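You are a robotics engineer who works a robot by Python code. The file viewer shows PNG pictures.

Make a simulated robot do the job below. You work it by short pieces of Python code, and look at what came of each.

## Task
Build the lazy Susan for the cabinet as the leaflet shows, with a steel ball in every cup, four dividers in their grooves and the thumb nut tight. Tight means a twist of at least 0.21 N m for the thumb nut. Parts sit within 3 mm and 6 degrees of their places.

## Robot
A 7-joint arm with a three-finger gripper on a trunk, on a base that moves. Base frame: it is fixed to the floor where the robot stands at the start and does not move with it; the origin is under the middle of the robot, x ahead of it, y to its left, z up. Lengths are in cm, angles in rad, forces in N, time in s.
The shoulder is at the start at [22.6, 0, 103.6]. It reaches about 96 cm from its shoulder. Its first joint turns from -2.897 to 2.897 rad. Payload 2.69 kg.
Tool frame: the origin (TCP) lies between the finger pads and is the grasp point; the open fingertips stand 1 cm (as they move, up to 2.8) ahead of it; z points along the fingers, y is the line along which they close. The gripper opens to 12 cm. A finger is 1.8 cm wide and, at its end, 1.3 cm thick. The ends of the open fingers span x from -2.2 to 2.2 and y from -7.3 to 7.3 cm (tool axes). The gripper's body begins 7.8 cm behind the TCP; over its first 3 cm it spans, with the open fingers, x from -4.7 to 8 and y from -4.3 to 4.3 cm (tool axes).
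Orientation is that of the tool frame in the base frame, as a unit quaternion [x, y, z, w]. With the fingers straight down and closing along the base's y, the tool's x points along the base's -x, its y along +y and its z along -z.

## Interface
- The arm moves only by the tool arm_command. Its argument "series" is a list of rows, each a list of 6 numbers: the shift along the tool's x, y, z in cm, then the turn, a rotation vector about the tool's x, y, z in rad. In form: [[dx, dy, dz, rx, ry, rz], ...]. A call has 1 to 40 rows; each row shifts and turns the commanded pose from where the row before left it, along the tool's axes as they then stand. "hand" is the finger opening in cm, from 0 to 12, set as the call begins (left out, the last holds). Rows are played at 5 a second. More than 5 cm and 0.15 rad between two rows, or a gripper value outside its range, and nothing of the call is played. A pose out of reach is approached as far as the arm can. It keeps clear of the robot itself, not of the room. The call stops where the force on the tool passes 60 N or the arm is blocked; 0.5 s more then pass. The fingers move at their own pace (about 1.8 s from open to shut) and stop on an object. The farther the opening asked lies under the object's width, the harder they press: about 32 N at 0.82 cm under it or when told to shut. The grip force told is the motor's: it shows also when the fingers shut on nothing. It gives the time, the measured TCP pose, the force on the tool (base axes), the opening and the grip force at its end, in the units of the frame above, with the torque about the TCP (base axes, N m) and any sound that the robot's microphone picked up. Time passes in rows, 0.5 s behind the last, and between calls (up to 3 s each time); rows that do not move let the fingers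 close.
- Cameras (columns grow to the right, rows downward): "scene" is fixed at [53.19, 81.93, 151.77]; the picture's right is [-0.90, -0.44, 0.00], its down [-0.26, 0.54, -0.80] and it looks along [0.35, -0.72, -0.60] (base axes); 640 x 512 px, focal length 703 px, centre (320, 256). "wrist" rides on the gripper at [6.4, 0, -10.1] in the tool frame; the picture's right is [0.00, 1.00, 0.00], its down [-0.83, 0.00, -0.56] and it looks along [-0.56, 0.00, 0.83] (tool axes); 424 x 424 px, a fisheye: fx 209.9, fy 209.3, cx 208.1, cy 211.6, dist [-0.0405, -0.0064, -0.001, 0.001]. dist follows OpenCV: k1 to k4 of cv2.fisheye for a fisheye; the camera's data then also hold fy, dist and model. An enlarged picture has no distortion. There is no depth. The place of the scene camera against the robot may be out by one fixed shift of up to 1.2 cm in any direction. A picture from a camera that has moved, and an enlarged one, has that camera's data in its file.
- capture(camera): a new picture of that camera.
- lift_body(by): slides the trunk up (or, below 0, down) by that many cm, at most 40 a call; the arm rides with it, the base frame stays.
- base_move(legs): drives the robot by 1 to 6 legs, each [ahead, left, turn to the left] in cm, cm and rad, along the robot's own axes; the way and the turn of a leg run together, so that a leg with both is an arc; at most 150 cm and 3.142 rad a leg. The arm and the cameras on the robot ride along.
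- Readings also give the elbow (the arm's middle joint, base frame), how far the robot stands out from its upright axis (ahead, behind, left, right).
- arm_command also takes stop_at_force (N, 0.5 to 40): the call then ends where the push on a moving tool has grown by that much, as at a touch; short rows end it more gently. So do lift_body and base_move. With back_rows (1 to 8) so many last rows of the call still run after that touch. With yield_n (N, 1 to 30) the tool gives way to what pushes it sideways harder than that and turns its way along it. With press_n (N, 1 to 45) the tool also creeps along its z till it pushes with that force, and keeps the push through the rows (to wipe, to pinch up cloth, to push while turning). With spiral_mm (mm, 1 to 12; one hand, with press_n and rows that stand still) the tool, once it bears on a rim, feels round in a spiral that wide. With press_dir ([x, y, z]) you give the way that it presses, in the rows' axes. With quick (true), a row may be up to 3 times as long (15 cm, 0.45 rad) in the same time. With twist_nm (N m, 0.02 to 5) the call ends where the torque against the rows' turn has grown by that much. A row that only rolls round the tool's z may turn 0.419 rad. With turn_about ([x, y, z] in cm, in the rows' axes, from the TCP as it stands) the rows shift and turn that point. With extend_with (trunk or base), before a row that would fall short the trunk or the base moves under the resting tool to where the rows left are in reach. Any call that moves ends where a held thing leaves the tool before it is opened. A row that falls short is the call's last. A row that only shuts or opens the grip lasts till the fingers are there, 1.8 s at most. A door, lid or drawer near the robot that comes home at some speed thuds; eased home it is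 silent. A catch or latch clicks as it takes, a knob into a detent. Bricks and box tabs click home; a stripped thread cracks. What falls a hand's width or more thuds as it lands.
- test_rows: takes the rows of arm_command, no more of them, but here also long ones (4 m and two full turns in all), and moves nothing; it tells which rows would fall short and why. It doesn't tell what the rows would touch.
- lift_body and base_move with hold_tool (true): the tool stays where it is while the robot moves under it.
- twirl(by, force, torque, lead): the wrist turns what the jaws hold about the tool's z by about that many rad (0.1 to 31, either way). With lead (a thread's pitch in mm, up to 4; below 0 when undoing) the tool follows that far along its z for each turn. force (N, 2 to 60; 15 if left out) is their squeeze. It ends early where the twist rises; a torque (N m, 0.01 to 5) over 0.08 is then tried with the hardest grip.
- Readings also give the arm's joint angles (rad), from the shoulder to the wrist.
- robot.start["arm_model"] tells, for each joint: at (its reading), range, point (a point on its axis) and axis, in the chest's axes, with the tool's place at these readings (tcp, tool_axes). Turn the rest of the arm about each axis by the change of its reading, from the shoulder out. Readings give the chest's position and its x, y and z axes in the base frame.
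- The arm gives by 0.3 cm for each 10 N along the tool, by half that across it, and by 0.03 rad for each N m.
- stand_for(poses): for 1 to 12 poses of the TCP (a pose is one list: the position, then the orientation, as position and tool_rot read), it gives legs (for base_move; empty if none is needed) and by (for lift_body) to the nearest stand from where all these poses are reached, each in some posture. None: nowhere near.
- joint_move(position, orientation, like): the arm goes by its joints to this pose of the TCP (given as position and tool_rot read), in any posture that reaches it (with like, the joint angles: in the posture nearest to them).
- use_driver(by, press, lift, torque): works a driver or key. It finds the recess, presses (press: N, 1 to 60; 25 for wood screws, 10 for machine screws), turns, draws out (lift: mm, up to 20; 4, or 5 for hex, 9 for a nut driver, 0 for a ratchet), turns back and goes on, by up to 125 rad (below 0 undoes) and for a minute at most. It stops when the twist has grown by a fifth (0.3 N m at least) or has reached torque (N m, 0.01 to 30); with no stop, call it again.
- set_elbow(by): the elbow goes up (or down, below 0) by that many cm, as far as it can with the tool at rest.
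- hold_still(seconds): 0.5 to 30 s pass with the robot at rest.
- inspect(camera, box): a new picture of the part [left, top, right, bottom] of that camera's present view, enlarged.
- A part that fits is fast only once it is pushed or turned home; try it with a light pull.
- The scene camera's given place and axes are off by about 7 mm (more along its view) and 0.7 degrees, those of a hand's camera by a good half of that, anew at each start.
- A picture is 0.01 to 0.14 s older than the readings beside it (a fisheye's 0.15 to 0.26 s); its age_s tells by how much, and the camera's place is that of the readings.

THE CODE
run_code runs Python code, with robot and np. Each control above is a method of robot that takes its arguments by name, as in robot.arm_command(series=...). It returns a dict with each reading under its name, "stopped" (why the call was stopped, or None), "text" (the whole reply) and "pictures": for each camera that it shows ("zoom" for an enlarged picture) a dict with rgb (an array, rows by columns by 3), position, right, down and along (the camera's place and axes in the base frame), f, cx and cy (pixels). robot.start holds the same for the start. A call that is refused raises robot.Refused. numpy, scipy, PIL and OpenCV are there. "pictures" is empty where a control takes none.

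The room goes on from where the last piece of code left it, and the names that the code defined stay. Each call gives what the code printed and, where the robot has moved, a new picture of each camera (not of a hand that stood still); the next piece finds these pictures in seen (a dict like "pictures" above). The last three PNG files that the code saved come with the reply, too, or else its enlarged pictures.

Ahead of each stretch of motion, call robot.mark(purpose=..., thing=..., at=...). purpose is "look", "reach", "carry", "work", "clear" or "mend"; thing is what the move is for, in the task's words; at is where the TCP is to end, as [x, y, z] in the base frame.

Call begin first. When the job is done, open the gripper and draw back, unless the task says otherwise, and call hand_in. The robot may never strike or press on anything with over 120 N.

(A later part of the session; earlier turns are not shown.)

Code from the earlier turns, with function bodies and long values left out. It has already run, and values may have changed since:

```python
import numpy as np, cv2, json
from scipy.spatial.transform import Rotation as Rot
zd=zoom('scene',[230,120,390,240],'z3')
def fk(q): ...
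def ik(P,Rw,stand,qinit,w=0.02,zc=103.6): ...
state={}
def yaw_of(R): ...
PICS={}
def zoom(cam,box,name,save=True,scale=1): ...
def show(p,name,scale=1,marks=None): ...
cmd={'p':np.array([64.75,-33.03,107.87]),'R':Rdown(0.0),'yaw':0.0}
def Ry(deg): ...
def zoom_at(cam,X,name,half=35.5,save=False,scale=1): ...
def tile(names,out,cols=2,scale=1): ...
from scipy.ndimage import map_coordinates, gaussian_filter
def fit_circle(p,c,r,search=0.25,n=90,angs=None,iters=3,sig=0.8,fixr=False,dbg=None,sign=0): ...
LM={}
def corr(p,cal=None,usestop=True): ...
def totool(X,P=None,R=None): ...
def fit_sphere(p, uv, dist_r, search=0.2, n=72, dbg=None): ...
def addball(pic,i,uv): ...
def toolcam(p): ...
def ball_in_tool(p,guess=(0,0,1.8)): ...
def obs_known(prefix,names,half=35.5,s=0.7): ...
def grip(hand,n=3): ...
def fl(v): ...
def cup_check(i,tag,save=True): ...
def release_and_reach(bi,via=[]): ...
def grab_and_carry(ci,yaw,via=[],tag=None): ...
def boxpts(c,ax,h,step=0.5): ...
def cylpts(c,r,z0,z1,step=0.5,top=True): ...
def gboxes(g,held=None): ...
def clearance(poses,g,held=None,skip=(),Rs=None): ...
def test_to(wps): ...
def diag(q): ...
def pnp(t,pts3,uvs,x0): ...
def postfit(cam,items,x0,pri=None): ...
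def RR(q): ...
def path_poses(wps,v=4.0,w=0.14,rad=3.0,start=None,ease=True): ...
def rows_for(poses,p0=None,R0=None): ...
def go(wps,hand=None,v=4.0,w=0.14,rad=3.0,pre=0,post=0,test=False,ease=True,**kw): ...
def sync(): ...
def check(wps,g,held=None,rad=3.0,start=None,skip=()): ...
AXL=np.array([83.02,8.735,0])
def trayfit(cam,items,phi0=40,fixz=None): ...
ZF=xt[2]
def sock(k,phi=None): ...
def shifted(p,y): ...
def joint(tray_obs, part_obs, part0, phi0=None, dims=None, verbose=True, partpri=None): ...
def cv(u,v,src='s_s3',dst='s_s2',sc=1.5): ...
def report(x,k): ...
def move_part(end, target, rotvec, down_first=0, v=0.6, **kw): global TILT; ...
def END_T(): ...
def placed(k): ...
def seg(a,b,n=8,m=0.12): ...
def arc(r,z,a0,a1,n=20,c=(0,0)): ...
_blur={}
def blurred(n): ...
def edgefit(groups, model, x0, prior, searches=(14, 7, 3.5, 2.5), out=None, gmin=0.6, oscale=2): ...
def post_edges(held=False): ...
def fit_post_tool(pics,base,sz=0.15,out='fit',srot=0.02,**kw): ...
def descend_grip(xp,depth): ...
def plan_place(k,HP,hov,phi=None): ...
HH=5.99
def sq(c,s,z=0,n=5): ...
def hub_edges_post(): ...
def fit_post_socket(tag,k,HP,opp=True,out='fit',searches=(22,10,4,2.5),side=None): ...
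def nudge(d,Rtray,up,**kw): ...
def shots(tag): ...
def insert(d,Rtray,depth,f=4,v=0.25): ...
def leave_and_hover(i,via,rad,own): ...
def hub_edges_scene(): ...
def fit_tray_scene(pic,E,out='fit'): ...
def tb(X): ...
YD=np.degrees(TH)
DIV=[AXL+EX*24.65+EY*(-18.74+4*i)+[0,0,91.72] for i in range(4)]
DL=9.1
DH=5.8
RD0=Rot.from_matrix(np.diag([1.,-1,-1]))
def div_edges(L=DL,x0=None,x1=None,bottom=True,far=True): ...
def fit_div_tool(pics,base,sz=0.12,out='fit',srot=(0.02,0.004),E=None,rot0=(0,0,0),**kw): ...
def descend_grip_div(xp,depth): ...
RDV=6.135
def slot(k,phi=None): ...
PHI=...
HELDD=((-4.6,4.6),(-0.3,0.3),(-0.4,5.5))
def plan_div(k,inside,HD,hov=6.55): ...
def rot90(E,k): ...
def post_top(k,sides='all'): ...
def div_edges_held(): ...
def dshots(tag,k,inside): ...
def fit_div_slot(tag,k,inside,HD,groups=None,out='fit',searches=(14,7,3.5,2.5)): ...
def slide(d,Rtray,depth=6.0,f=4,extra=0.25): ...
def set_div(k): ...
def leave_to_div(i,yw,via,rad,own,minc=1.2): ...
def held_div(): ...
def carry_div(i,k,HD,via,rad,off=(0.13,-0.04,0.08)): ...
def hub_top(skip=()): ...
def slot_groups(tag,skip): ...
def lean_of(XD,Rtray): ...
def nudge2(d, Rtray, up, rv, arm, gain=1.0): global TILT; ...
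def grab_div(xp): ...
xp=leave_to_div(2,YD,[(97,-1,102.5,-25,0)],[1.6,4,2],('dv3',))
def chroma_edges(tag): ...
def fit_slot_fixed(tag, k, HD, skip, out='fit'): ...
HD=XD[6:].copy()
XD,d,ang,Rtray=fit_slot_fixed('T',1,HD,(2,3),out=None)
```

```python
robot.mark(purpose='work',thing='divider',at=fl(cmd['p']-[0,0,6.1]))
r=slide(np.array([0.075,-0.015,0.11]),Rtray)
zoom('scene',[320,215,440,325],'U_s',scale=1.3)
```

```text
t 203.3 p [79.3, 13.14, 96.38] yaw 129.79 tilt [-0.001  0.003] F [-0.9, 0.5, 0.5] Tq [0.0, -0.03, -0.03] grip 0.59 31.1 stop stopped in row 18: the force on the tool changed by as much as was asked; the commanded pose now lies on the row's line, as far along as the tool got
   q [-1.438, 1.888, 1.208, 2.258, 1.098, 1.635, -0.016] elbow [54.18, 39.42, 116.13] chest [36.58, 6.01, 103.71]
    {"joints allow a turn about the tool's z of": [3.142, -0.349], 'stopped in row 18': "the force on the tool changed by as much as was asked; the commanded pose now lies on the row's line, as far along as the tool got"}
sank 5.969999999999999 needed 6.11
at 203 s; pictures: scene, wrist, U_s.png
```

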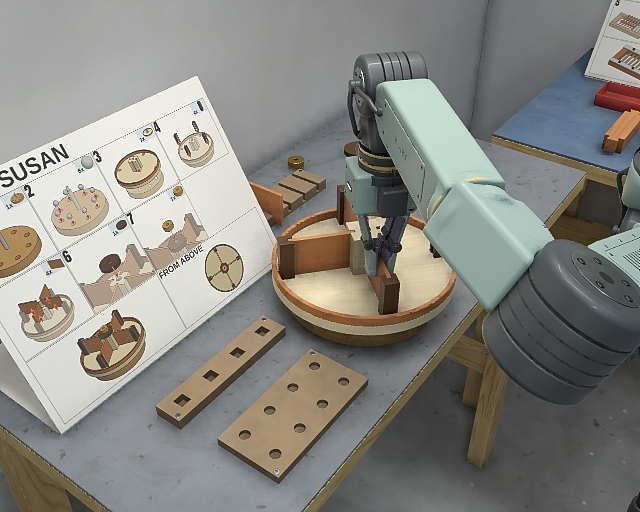

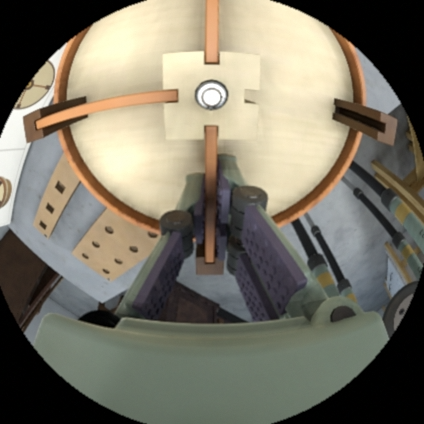

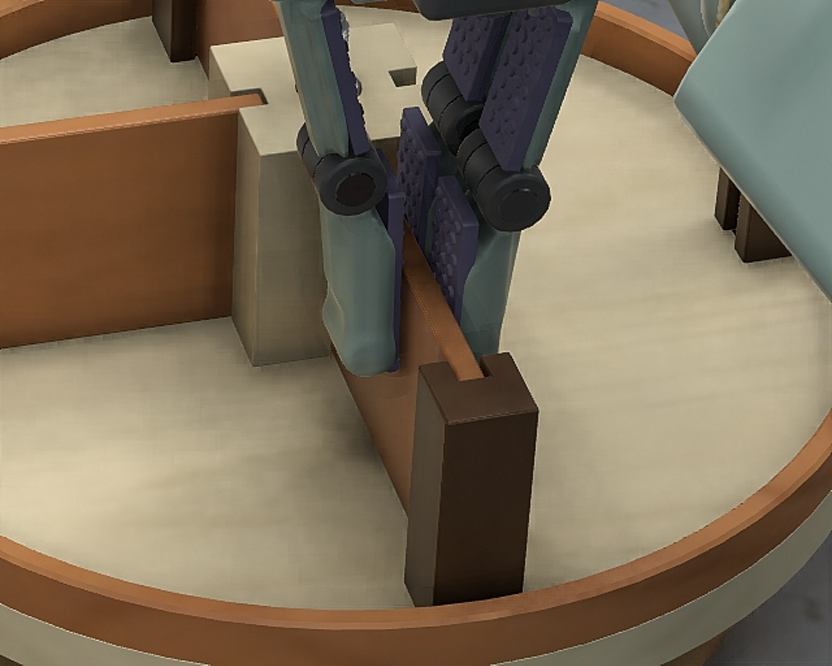

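```python
set_div(1);TILT=Rot.identity()
def gboxes(g,held=None):
    h=g/2;bx=[((-0.9,0.9),(-h-1.4,-h),(-2.3,2.45)),((-2.2,2.2),(h,h+1.4),(-2.3,2.45)),
        ((-1.1,1.1),(-h-2.1,-h),(-4.2,-2.3)),((-2.4,2.4),(h,h+2.1),(-4.2,-2.3)),
        ((-1.1,1.1),(-max(4.3,h+2.1),-min(h,2)),(-7.8,-4.2)),((-2.4,2.4),(min(h,2),max(4.3,h+2.1)),(-7.8,-4.2)),
        ((-4.7,8),(-4.3,4.3),(-14,-7.8)),((-5,5),(-5,5),(-29,-14))]
    return np.array(bx+([held] if held is not None else []))
c=cmd['p'].copy();P=DIV[3];Q=slot(2)
w1=[(c[0],c[1],103,cmd['yaw'],0),(93,0,103.3,165,0),(P[0],P[1]-0.3,99,YD+180,0),(P[0],P[1],95.3,YD+180,0),(P[0],P[1],91.3,YD+180,0)]
check(w1,2.0,rad=[1.6,5,2,1])
w2=[(P[0],P[1],99.5,YD+180,0),(96,-2,105.5,180,0),(Q[0],Q[1],105.5,219.4,0),(Q[0],Q[1],96.4,219.4,0)]
check(w2,0.6,held=HELDD,rad=[2.5,4,1.3],start=w1[-1],skip=('div3',))
print(test_to(w1+w2))
```

```text
clear {'axle': (1.7, [81.7, 10.8, 103.1, 136.0, 0.0]), 'leaflet': (2.0, [106.3, -1.8, 91.3, 170.8, 0.0]), 'div3': (0.7, [106.3, -1.8, 91.3, 170.8, 0.0]), 'tray': (3.7, [79.1, 13.2, 97.1, 129.3, 0.0]), 'hub': (1.6, [79.1, 13.2, 99.1, 129.3, 0.0]), 'set3': (3.2, [94.5, 0.1, 102.7, 164.7, 0.0]), 'set1': (1.9, [79.1, 13.2, 99.1, 129.3, 0.0]), 'dv0': (3.8, [82.4, 10.1, 103.1, 137.8, 0.0]), 'dv3': (3.7, [92.7, 1.0, 103.0, 162.4, 0.0]), 'dv1': (0.5, [79.1, 13.2, 99.1, 129.3, 0.0])}
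clear {'axle': (0.9, [78.3, 4.8, 96.4, 219.4, 0.0]), 'leaflet': (2.0, [106.1, -1.8, 98.3, 171.0, 0.0]), 'tray': (0.0, [78.3, 4.8, 96.4, 219.4, 0.0]), 'hub': (0.0, [78.3, 4.8, 102.4, 219.4, 0.0]), 'set3': (2.7, [95.5, -1.5, 105.1, 182.0, 0.0]), 'set2': (0.0, [78.3, 4.8, 102.4, 219.4, 0.0]), 'dv0': (3.1, [78.3, 4.8, 102.4, 219.4, 0.0]), 'dv3': (1.8, [78.3, 4.8, 96.4, 219.4, 0.0]), 'dv1': (1.8, [78.3, 4.8, 96.4, 219.4, 0.0])}
every row is in reach
at 203 s; pictures: scene, wrist
```

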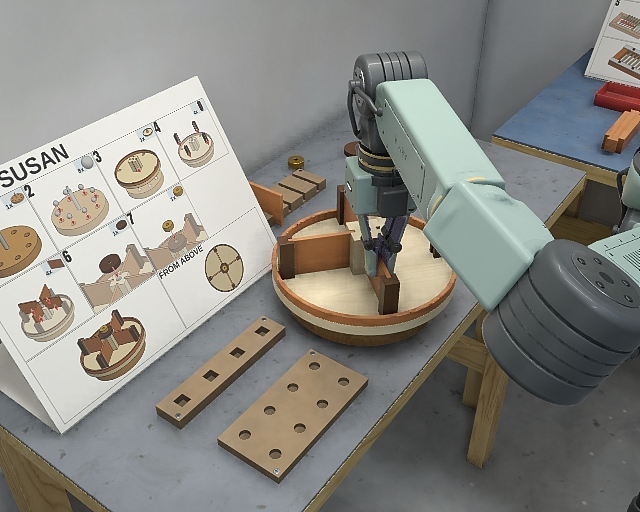

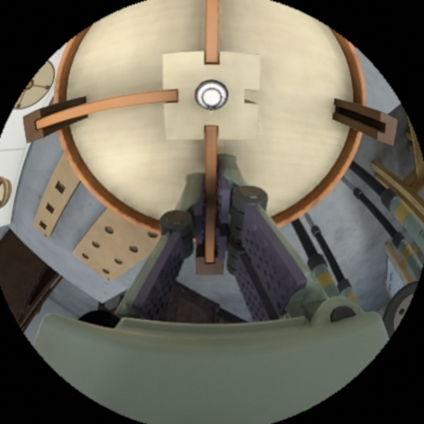

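```python
def leave_to_div(i,yw,via,rad,own,minc=1.2,zup=103.2):
    c=cmd['p'].copy();P=DIV[i]-[0.2,0.02,0]
    wps=[(c[0],c[1],zup,cmd['yaw'],0)]+via+[(P[0],P[1]-0.2,99,yw,0),(P[0],P[1],95.2,yw,0)]
    k=check(wps,2.0,rad=rad);go(wps,rad=rad,test=True);assert min([9]+[v[0] for n,v in k.items() if n not in own])>=minc
    robot.mark(purpose='clear',thing='divider',at=fl([c[0],c[1],zup]));grip(2.0,2)
    robot.mark(purpose='reach',thing='divider',at=fl([P[0],P[1],91.4]))
    go(wps,v=3.2,rad=rad)
    zoom('wrist',[172,95,243,166],'I_a',save=False);zoom('wrist',[172,165,243,236],'I_b',save=False)
    lev=(state['R'].inv()*Ry(yaw_of(state['R']))).as_rotvec()
    xp,sd=fit_div_tool(['I_a','I_b'],totool(DIV[i]-[0,0,DH]),rot0=lev*[1,1,0],searches=(22,10,4,2.5));print(xp,sd,totool(DIV[i]-[0,0,DH]));return xp
xp=leave_to_div(3,YD+180,[(94,-2,103.5,166,0)],[1.6,5,2],('dv1',))
```

```text
clear {'axle': (1.9, [81.4, 10.8, 103.2, 135.1, 0.0]), 'leaflet': (2.0, [106.1, -1.9, 95.2, 170.8, 0.0]), 'div3': (1.2, [106.1, -1.9, 95.2, 170.8, 0.0]), 'tray': (3.7, [79.1, 13.2, 97.1, 129.3, 0.0]), 'hub': (1.6, [79.1, 13.2, 99.0, 129.3, 0.0]), 'set3': (3.8, [93.5, -0.7, 103.2, 163.3, 0.0]), 'set1': (1.9, [79.1, 13.2, 99.0, 129.3, 0.0]), 'dv1': (0.5, [79.1, 13.2, 99.0, 129.3, 0.0])}
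13 rows every row is in reach
t 204.1 p [79.23, 13.21, 96.48] yaw 129.79 tilt [-0.001  0.003] F [0.4, 0.9, 0.5] Tq [-0.01, 0.04, 0.02] grip 1.98 0.1 stop None
   q [-1.438, 1.89, 1.206, 2.257, 1.096, 1.637, -0.016] elbow [54.18, 39.42, 116.13] chest [36.59, 6.0, 103.71]
    {'mean force': [0.08, 0.17, 0.05], "joints allow a turn about the tool's z of": [3.142, -0.349]}
t 208.2 p [106.33, -1.92, 95.74] yaw 170.82 tilt [ 0.002 -0.002] F [-0.6, -0.5, -0.3] Tq [0.0, -0.02, 0.01] grip 1.98 0.1 stop None
   q [-0.529, 1.902, 1.59, 1.269, 1.246, 1.649, -0.592] elbow [78.01, 20.19, 115.35] chest [36.7, 6.02, 103.68]
    {"joints allow a turn about the tool's z of": [3.491, -2.443]}
   read-cmd [ 0.245 -0.061  0.54 ] rot [-0.002 -0.002 -0.   ]
edges 74 of 158 median res 0.26
[ 0.181 -0.06   9.654  0.001 -0.002 -0.002] [0.025 0.016 0.03  0.003 0.004 0.001] [-0.079 -0.091  9.82 ]
at 208 s; pictures: scene, wrist, fit.png
```

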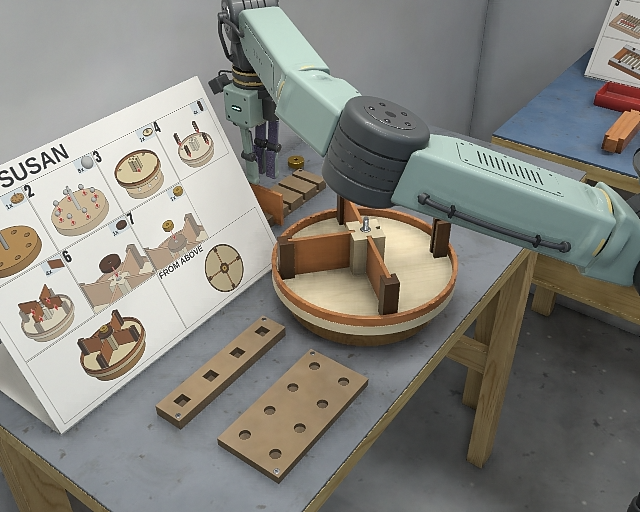

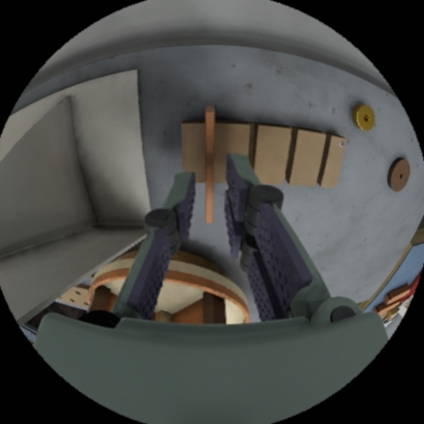

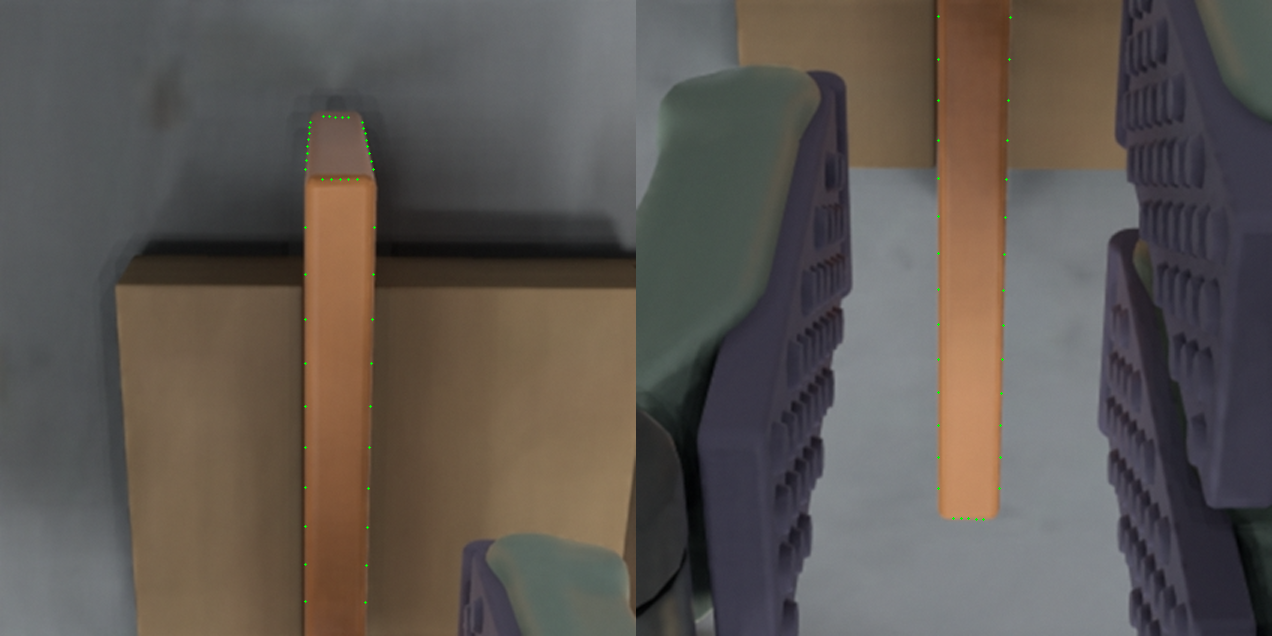

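```python
cmd['p']=cmd['p']+np.array([0.2,-0.03,0.4])
zoom('wrist',[325,85,396,156],'V_nut',save=False)
HD=grab_div(xp)
zoom('wrist',[330,90,410,170],'V_nut2',save=False)
r=carry_div(3,2,HD,[(96,-2,105.6,180,0)],[2.5,4,1.3],off=(0,0,-0.05))
dshots('W',2,True);chroma_edges('W');XD,d,ang,Rtray=fit_slot_fixed('W',2,HD,(1,2,3))
```

```text
t 209.5 p [106.5, -1.78, 91.46] yaw 170.82 tilt [ 0.002 -0.002] F [-0.5, 0.1, 0.2] Tq [0.02, 0.04, 0.0] grip 1.98 0.0 stop None
   q [-0.538, 1.85, 1.63, 1.304, 1.285, 1.588, -0.602] elbow [78.06, 20.62, 113.52] chest [36.71, 6.02, 103.67]
    {"joints allow a turn about the tool's z of": [3.491, -2.443]}
   read-cmd [0.064 0.078 0.114] rot [-0.002 -0.002 -0.002]
t 210.9 p [106.46, -1.77, 91.46] yaw 170.82 tilt [-0.002 -0.004] F [0.0, -2.9, 0.0] Tq [-0.12, 0.03, -0.03] grip 0.59 30.8 stop None
   q [-0.538, 1.848, 1.628, 1.304, 1.283, 1.587, -0.602] elbow [78.12, 20.36, 113.16] chest [36.71, 6.01, 103.68]
    {'mean force': [-0.3, -1.5, 0.01], "joints allow a turn about the tool's z of": [3.491, -2.443]}
(230, np.float64(125.0)) (225, np.float64(335.0)) [-0.03   5.352]
edges 60 of 124 median res 0.48
[-0.02   0.035  5.354 -0.013  0.004 -0.002] [0.011 0.013 0.016 0.002 0.004 0.001] [0.004 0.002 0.   ]
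clear {'axle': (0.8, [78.6, 4.7, 104.8, 218.7, 0.0]), 'leaflet': (2.0, [106.3, -1.9, 98.2, 171.0, 0.0]), 'hub': (0.5, [78.3, 4.8, 102.9, 219.3, 0.0]), 'set3': (2.8, [95.0, -1.4, 105.3, 182.8, 0.0]), 'set2': (0.4, [78.3, 4.8, 102.9, 219.3, 0.0]), 'dv0': (3.2, [78.3, 4.8, 102.9, 219.3, 0.0]), 'dv3': (1.8, [78.3, 4.8, 102.9, 219.3, 0.0]), 'dv1': (1.9, [78.3, 4.8, 102.9, 219.3, 0.0])}
13 rows every row is in reach
[ 78.317   4.826 102.938] 219.33673178353445
t 214.3 p [78.37, 4.84, 102.92] yaw -140.63 tilt [-0.001 -0.003] F [-0.2, 0.5, -0.5] Tq [0.03, 0.0, 0.0] grip 0.59 31.1 stop None
   q [-1.222, 1.969, 1.052, 2.192, 0.942, 1.717, -1.813] elbow [60.57, 35.33, 119.17] chest [36.66, 6.09, 103.59]
    {"joints allow a turn about the tool's z of": [4.887, -0.349]}
   read-cmd [ 0.053  0.014 -0.018] rot [-0.003  0.001  0.001]
edges 96 of 96 median res 0.56
edges 141 of 220 median res 0.52
inner end [ 1.504 -0.107  6.838] outer end [10.604 -0.173  6.83 ] centre off [-0.081 -0.14   0.844] yaw off -0.0073 lean [ 0.001 -0.008  1.   ] 
 tray rot [-0.004  0.    -0.008] held [-0.021  0.032  5.357 -0.01   0.004 -0.002]
at 214 s; pictures: scene, wrist, fit.png
```

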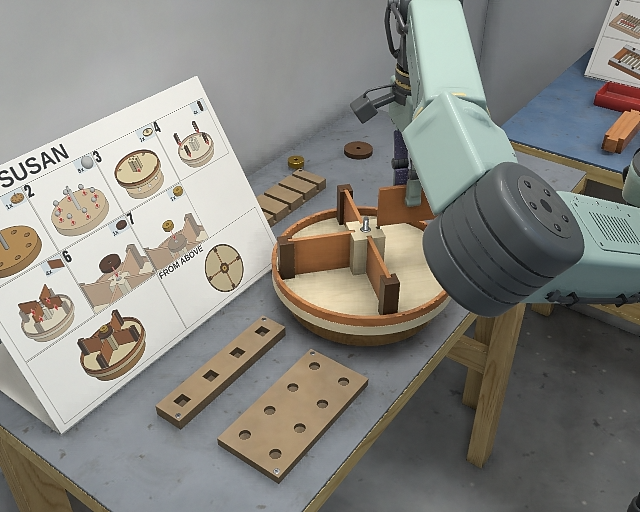

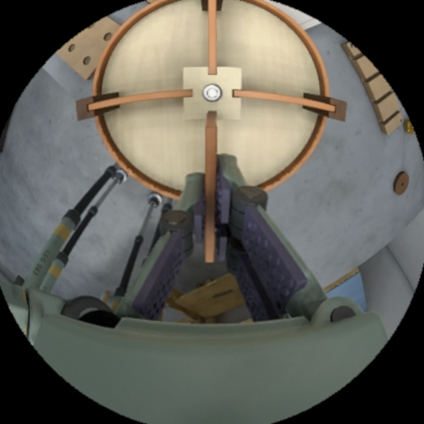

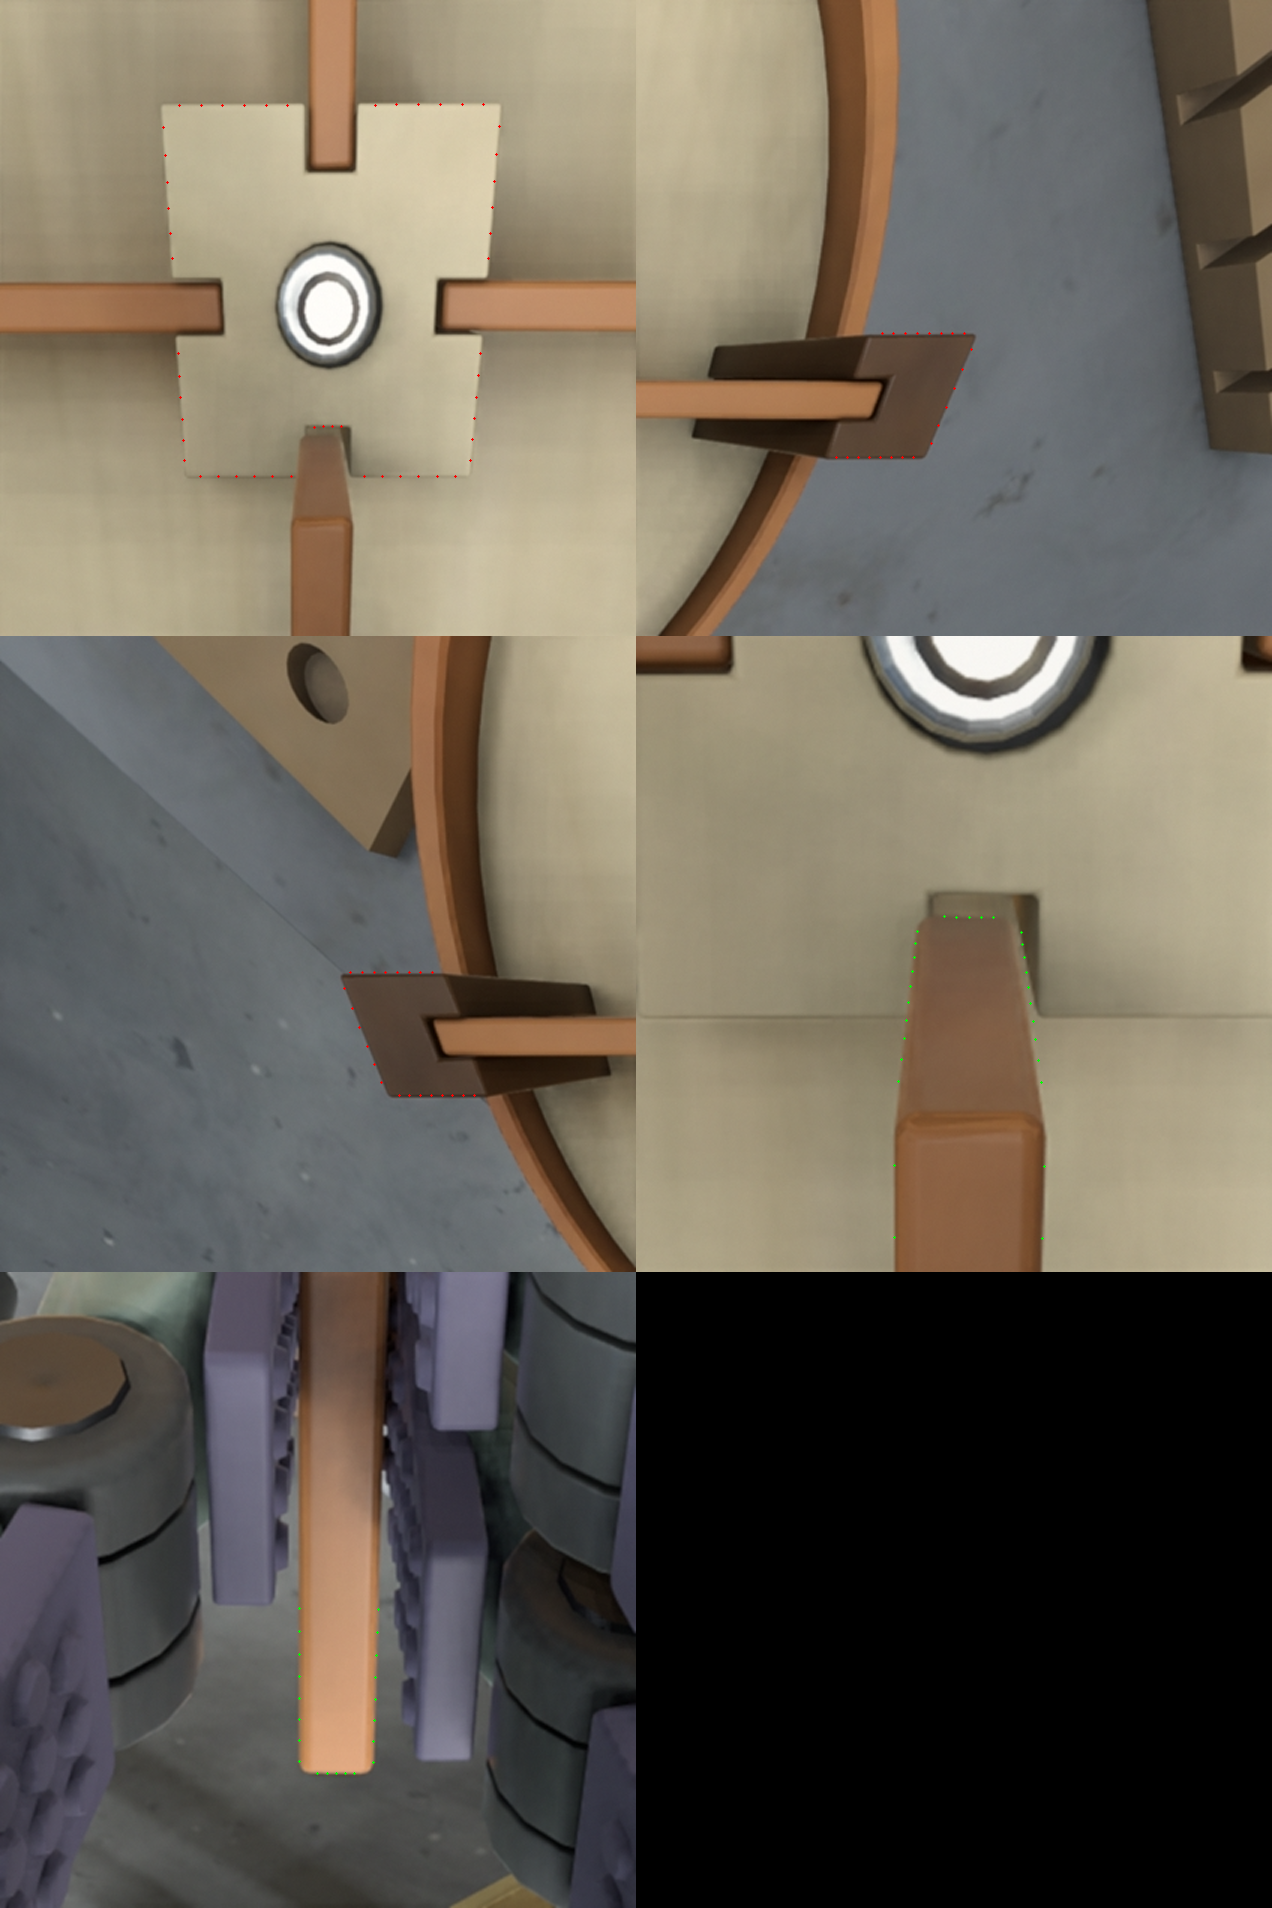

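```python
ln=lean_of(XD,Rtray)
nudge2(d,Rtray,0.3,np.array([ln[1]*0.6,0,-ang*0.75]),XD[6:9])
HD=XD[6:].copy()
dshots('X',2,True);chroma_edges('X');XD,d,ang,Rtray=fit_slot_fixed('X',2,HD,(1,2,3),out=None)
show(PICS['Xz'],'t1',1.5)
```

```text
t 215.2 p [78.52, 4.73, 102.42] yaw -140.27 tilt [-0.003  0.003] F [-0.1, 0.3, -0.7] Tq [-0.02, -0.02, 0.02] grip 0.59 31.4 stop None
   q [-1.215, 1.97, 1.066, 2.196, 0.949, 1.709, -1.822] elbow [61.2, 35.48, 119.37] chest [36.67, 6.09, 103.58]
    {"joints allow a turn about the tool's z of": [4.887, -0.349]}
   read-cmd [0.159 0.083 0.026] rot [-0.001  0.     0.001]
edges 96 of 96 median res 0.64
edges 145 of 220 median res 0.56
inner end [ 1.512 -0.019  6.112] outer end [10.612 -0.028  6.083] centre off [-0.073 -0.023  0.108] yaw off -0.0011 lean [ 0.003 -0.     1.   ] 
 tray rot [-0.003  0.001 -0.008] held [-0.022  0.017  5.358 -0.008  0.004 -0.002]
at 215 s; pictures: scene, wrist, t1.png
```

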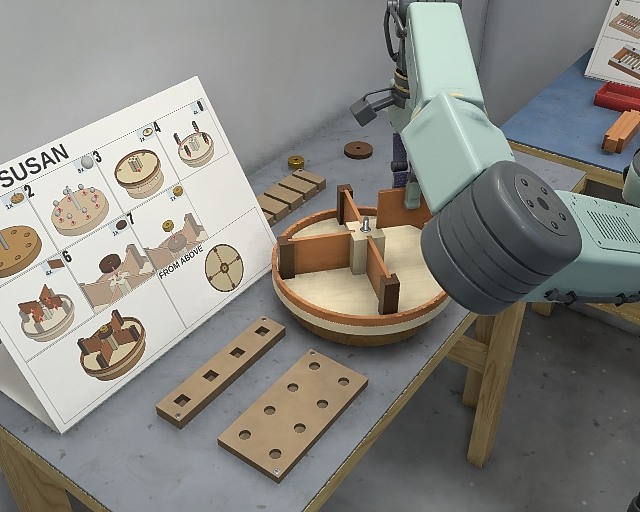

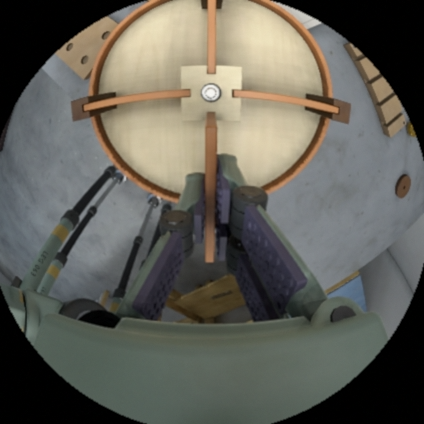

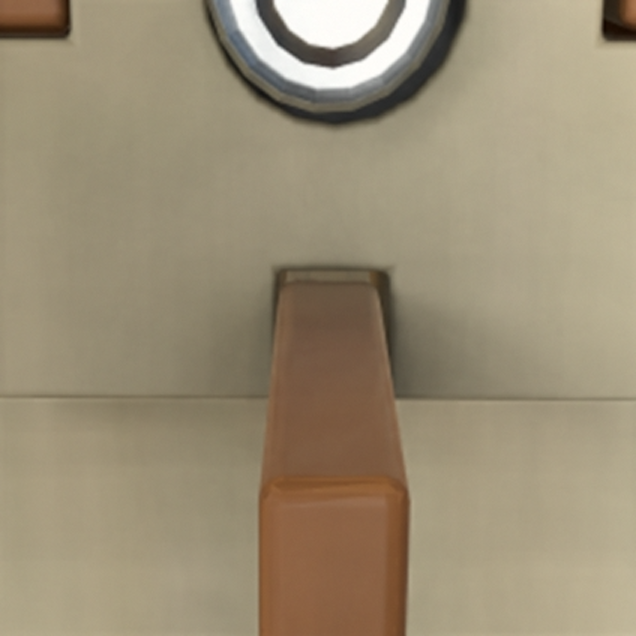

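```python
robot.mark(purpose='work',thing='divider',at=fl(cmd['p']-[0,0,6.1]))
r=slide(np.array([-0.03,-0.015,0.11]),Rtray)
zoom('wrist',[165,55,255,145],'Y_a',scale=1.5);zoom('wrist',[172,215,243,286],'Y_b',scale=1.2)
zoom('scene',[275,130,385,180],'Y_s',scale=1.5)
```

```text
t 219.4 p [78.34, 4.69, 96.56] yaw -140.27 tilt [-0.003  0.003] F [-0.3, -0.2, 1.2] Tq [0.03, 0.01, 0.01] grip 0.59 31.2 stop stopped in row 18: the force on the tool changed by as much as was asked; the commanded pose now lies on the row's line, as far along as the tool got
   q [-1.215, 1.906, 1.187, 2.299, 1.066, 1.62, -1.854] elbow [61.54, 36.36, 116.65] chest [36.66, 6.09, 103.63]
    {"joints allow a turn about the tool's z of": [4.887, -0.698], 'stopped in row 18': "the force on the tool changed by as much as was asked; the commanded pose now lies on the row's line, as far along as the tool got"}
sank 5.859999999999999 needed 6.11
at 219 s; pictures: scene, wrist, Y_a.png, Y_b.png, Y_s.png
```

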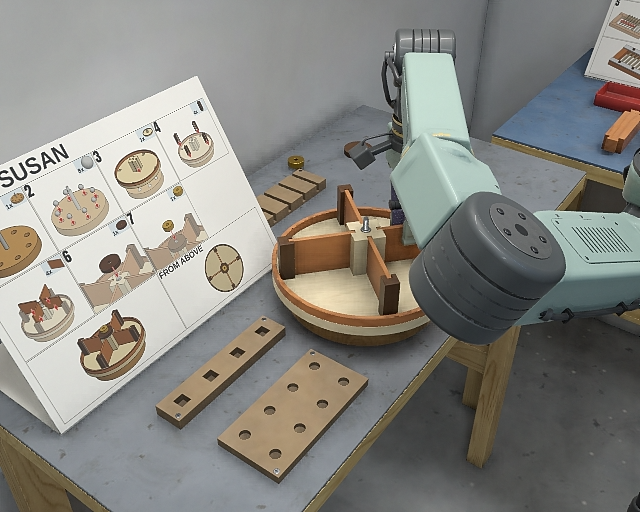

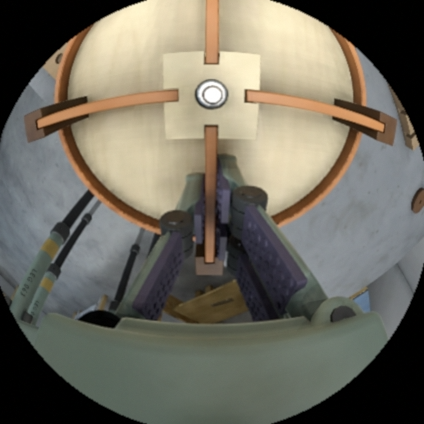

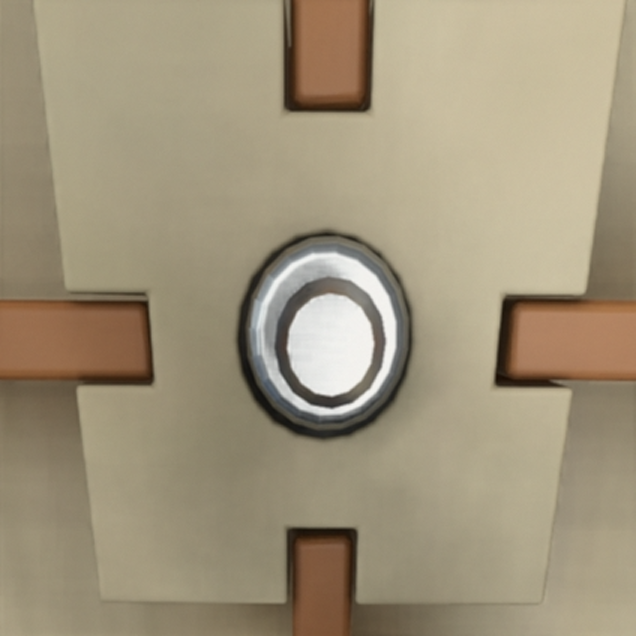

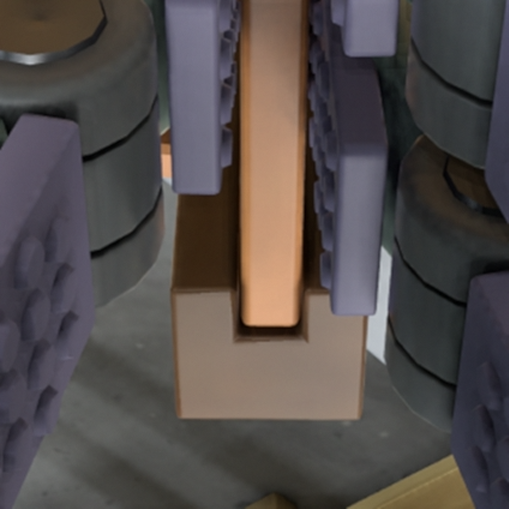

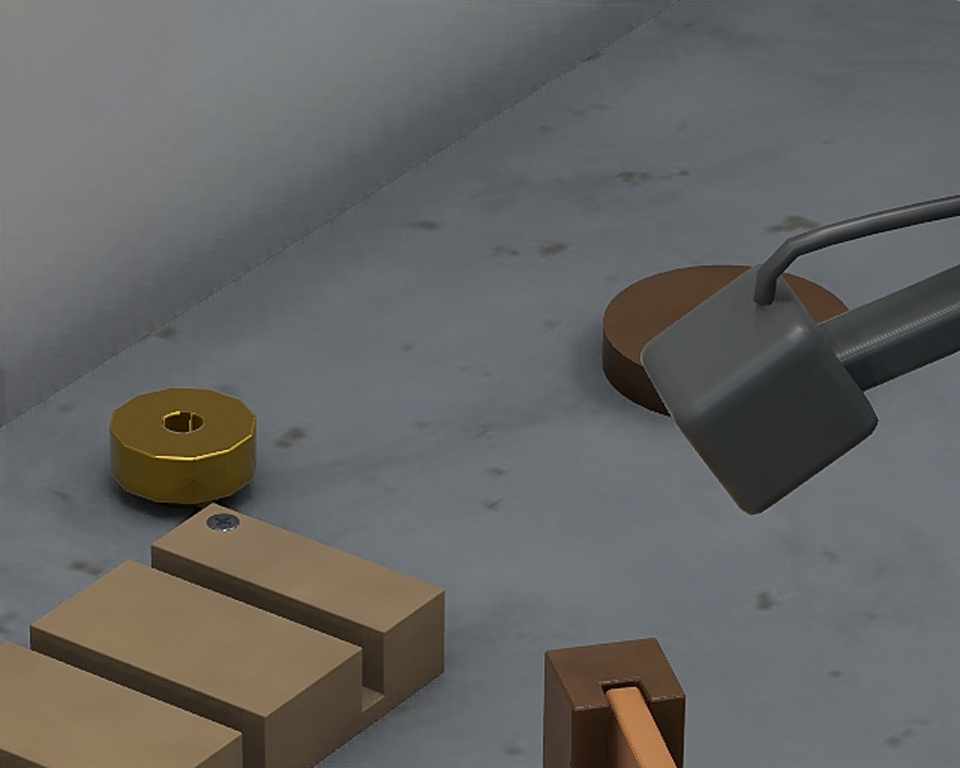

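```python
set_div(2);TILT=Rot.identity()
cmd['p']=cmd['p']+np.clip(state['p']-cmd['p'],-0.3,0.3)*0.5
print('cap outer',fit_circle(corr(zd),LM['cap'],2.8,angs=np.arange(200,400,4)),fit_circle(corr(PICS['I_cap']),LM['cap'],2.8,search=0.5,angs=np.arange(230,400,4)))
CAP=LM['cap'].copy();c=cmd['p'].copy();Y2=219.4
w1=[(c[0],c[1],102.8,Y2,0),(82,-3,102.8,Y2,0)]
wps=[(c[0],c[1],102.8,Y2,0),(92,-15,102,Y2,0),(CAP[0],CAP[1],95,Y2,0),(CAP[0],CAP[1],91.5,Y2,0)]
k=check(wps,7.4,rad=[1.5,5,2]);go(wps+[(CAP[0],CAP[1],87.9,Y2,0)],rad=[1.5,5,2,1],test=True)
q,e,pts=ik([CAP[0],CAP[1],87.9],Ry(Y2),(24,5.9,0),np.array([-0.1,1.8,1.55,1.2,1.35,1.65,-1.8]),zc=103.7);print(q,e,pts[3])
```

```text
cap outer (array([101.343, -30.348,  86.451]), np.float64(2.7933836609603593), 0.010178238433294906) (array([101.5  , -30.307,  86.451]), np.float64(2.788005849791524), 0.005376510161353654)
clear {'hub': (2.5, [78.3, 4.7, 99.5, 219.4, 0.0]), 'set2': (3.2, [78.3, 4.7, 97.5, 219.3, 0.0]), 'dv3': (3.7, [78.3, 4.7, 97.5, 219.3, 0.0]), 'dv2': (3.2, [78.3, 4.7, 97.5, 219.3, 0.0])}
16 rows every row is in reach
[ 0.065  1.733  1.618  1.033  1.407  1.613 -1.785] 8.847110374860309e-06 [ 81.853   0.075 109.345]
at 219 s; pictures: scene, wrist
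```

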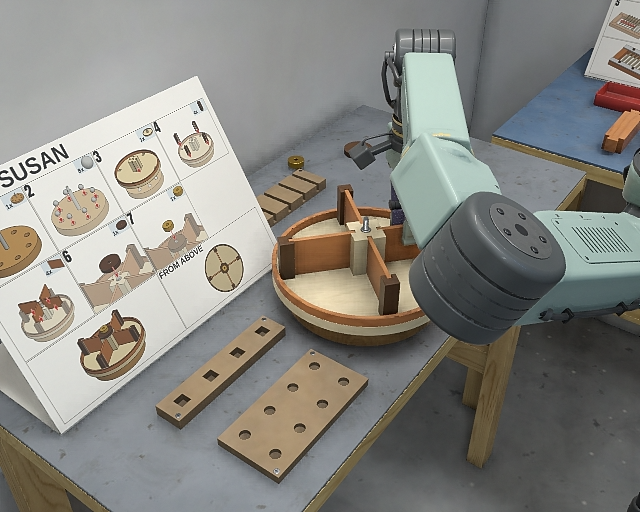

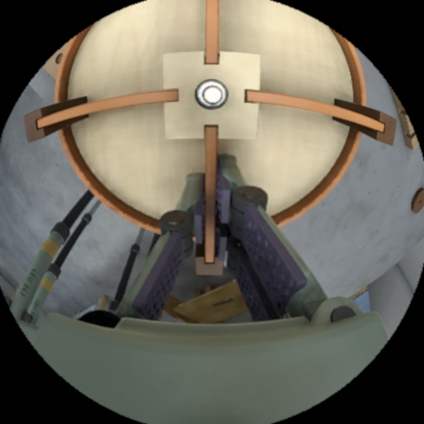

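```python
robot.mark(purpose='clear',thing='divider',at=fl([c[0],c[1],102.8]));grip(2.0,2)
robot.mark(purpose='reach',thing='cap',at=fl([CAP[0],CAP[1],87.9]))
r=go(wps,hand=7.2,v=3.5,rad=[1.5,5,2])
p=zoom('wrist',[155,105,265,215],'Z_cap',scale=1.5)
def cap_in_tool(p,z0,r=2.79,angs=np.arange(100,262,3)):
    t=toolcam(p);out=None;z=z0;c=np.array([0,0,z])
    for _ in range(3):
        c,rr,e=fit_circle(t,c,r,search=0.4,angs=angs)
        o=t['position'];c=o+(c-o)*r/rr
    hc,hr,he=fit_circle(t,c,0.425,search=0.2)
    return c,hc,hr,e,he
print(cap_in_tool(p,state['p'][2]-86.45,angs=np.r_[np.arange(60,300,3)]),totool(CAP))
zoom('scene',[265,165,465,325],'Z_s',scale=1.5)
```

```text
t 220.4 p [78.35, 4.69, 96.56] yaw -140.27 tilt [-0.003  0.003] F [0.8, 0.7, -0.1] Tq [-0.05, -0.02, -0.02] grip 2.02 0.1 stop None
   q [-1.215, 1.906, 1.187, 2.299, 1.066, 1.62, -1.854] elbow [61.31, 36.26, 116.98] chest [36.67, 6.09, 103.63]
    {'mean force': [-0.17, -0.02, 0.39], "joints allow a turn about the tool's z of": [4.887, -0.698]}
t 224.3 p [101.22, -30.16, 91.61] yaw -140.38 tilt [-0.001  0.004] F [0.4, -0.2, -1.5] Tq [-0.02, 0.03, 0.01] grip 7.17 0.0 stop None
   q [0.082, 1.805, 1.642, 0.991, 1.337, 1.644, -1.766] elbow [80.92, -0.38, 112.08] chest [36.5, 6.16, 103.79]
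    {"joints allow a turn about the tool's z of": [4.712, -1.222]}
   read-cmd [-0.109  0.167  0.11 ] rot [0.004 0.001 0.004]
(array([-0.216,  0.246,  5.215]), array([-0.22 ,  0.243,  5.215]), np.float64(0.4275118808518802), 0.003501447011379444, 0.00232923478321187) [-0.03   0.217  5.158]
at 224 s; pictures: scene, wrist, Z_cap.png, Z_s.png
```

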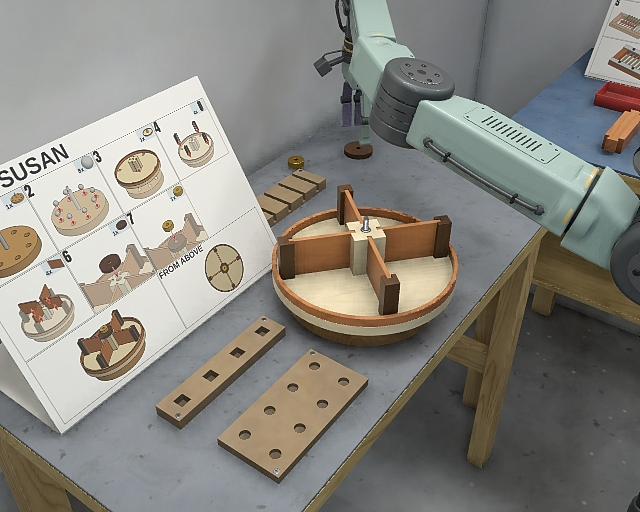

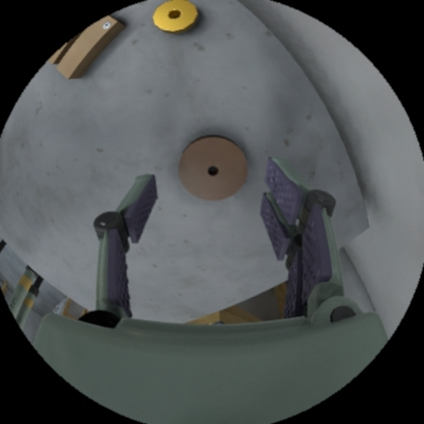

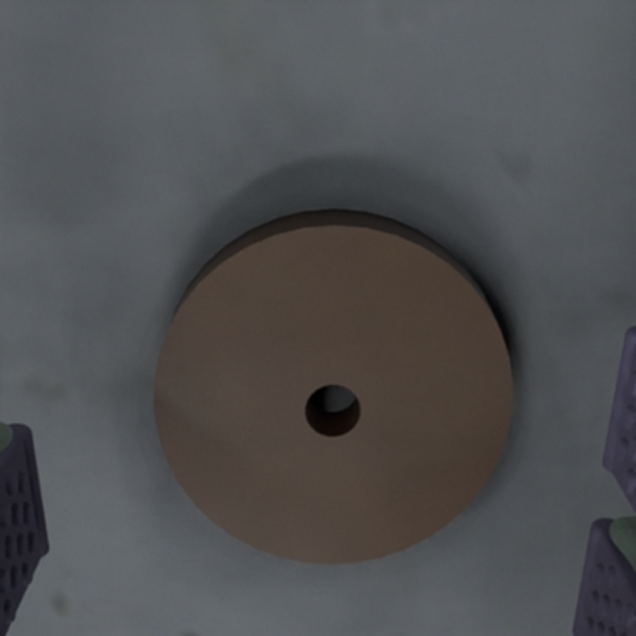

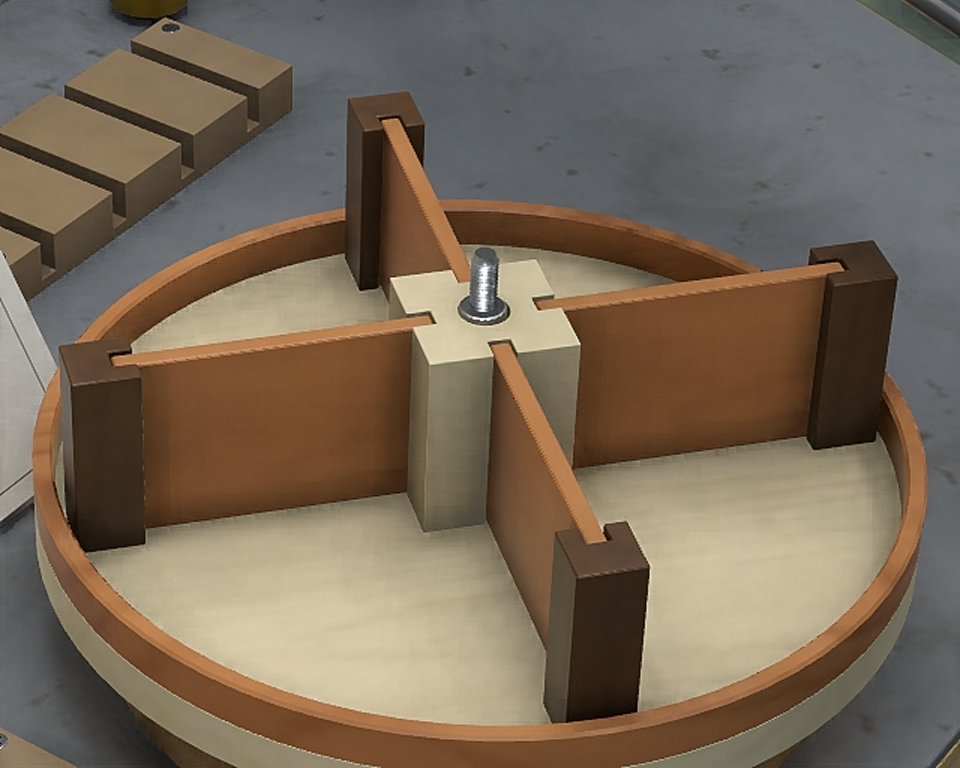

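```python
zoom('wrist',[140,0,211,71],'Z_nut',save=False);zoom('wrist',[270,20,390,140],'Z_wall',save=False)
m=cmd['p']+cmd['R'].apply([-0.22,0.245,0])
r=go([(m[0],m[1],m[2]-1.8,Y2,0),(m[0],m[1],m[2]-3.72,Y2,0)],v=1.5,rad=1,hand=6.6)
p=zoom('wrist',[145,130,275,260],'a1_cap',save=False)
print(cap_in_tool(p,1.5,angs=np.r_[np.arange(125,236,3)]))
r=grip(4.7,3)
p=zoom('wrist',[145,130,275,260],'a2_cap',scale=2)
print(cap_in_tool(p,1.5,angs=np.r_[np.arange(125,236,3),np.arange(-50,51,4)]))
tile(['Z_nut','Z_wall'],'t1',scale=1.5)
```

```text
t 225.6 p [101.38, -30.43, 87.81] yaw -140.27 tilt [-0.001  0.004] F [-0.3, -0.3, 0.6] Tq [-0.02, 0.0, 0.01] grip 6.58 0.0 stop None
   q [0.08, 1.758, 1.669, 1.011, 1.363, 1.592, -1.778] elbow [81.43, -0.49, 110.11] chest [36.51, 6.16, 103.79]
    {"joints allow a turn about the tool's z of": [4.712, -1.222]}
   read-cmd [0.066 0.226 0.03 ] rot [0.004 0.001 0.006]
(array([ 0.061, -0.088,  1.495]), array([ 0.048, -0.09 ,  1.495]), np.float64(0.42796860352501326), 0.0033588477144235185, 0.002198132333559477)
t 227.2 p [101.49, -30.69, 87.9] yaw -140.27 tilt [-0.001  0.004] F [0.2, 0.3, 0.9] Tq [0.02, -0.03, 0.01] grip 5.49 27.8 stop None
   q [0.086, 1.756, 1.67, 1.005, 1.363, 1.592, -1.775] elbow [81.64, -0.25, 109.92] chest [36.5, 6.16, 103.79]
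    {'mean force': [0.12, -0.04, 0.01], "joints allow a turn about the tool's z of": [4.712, -1.222]}
(array([-0.019,  0.036,  1.42 ]), array([-0.02 ,  0.032,  1.42 ]), np.float64(0.42853769713007067), 0.0033620523370414546, 0.002062483178934621)
at 227 s; pictures: scene, wrist, a2_cap.png, t1.png
```

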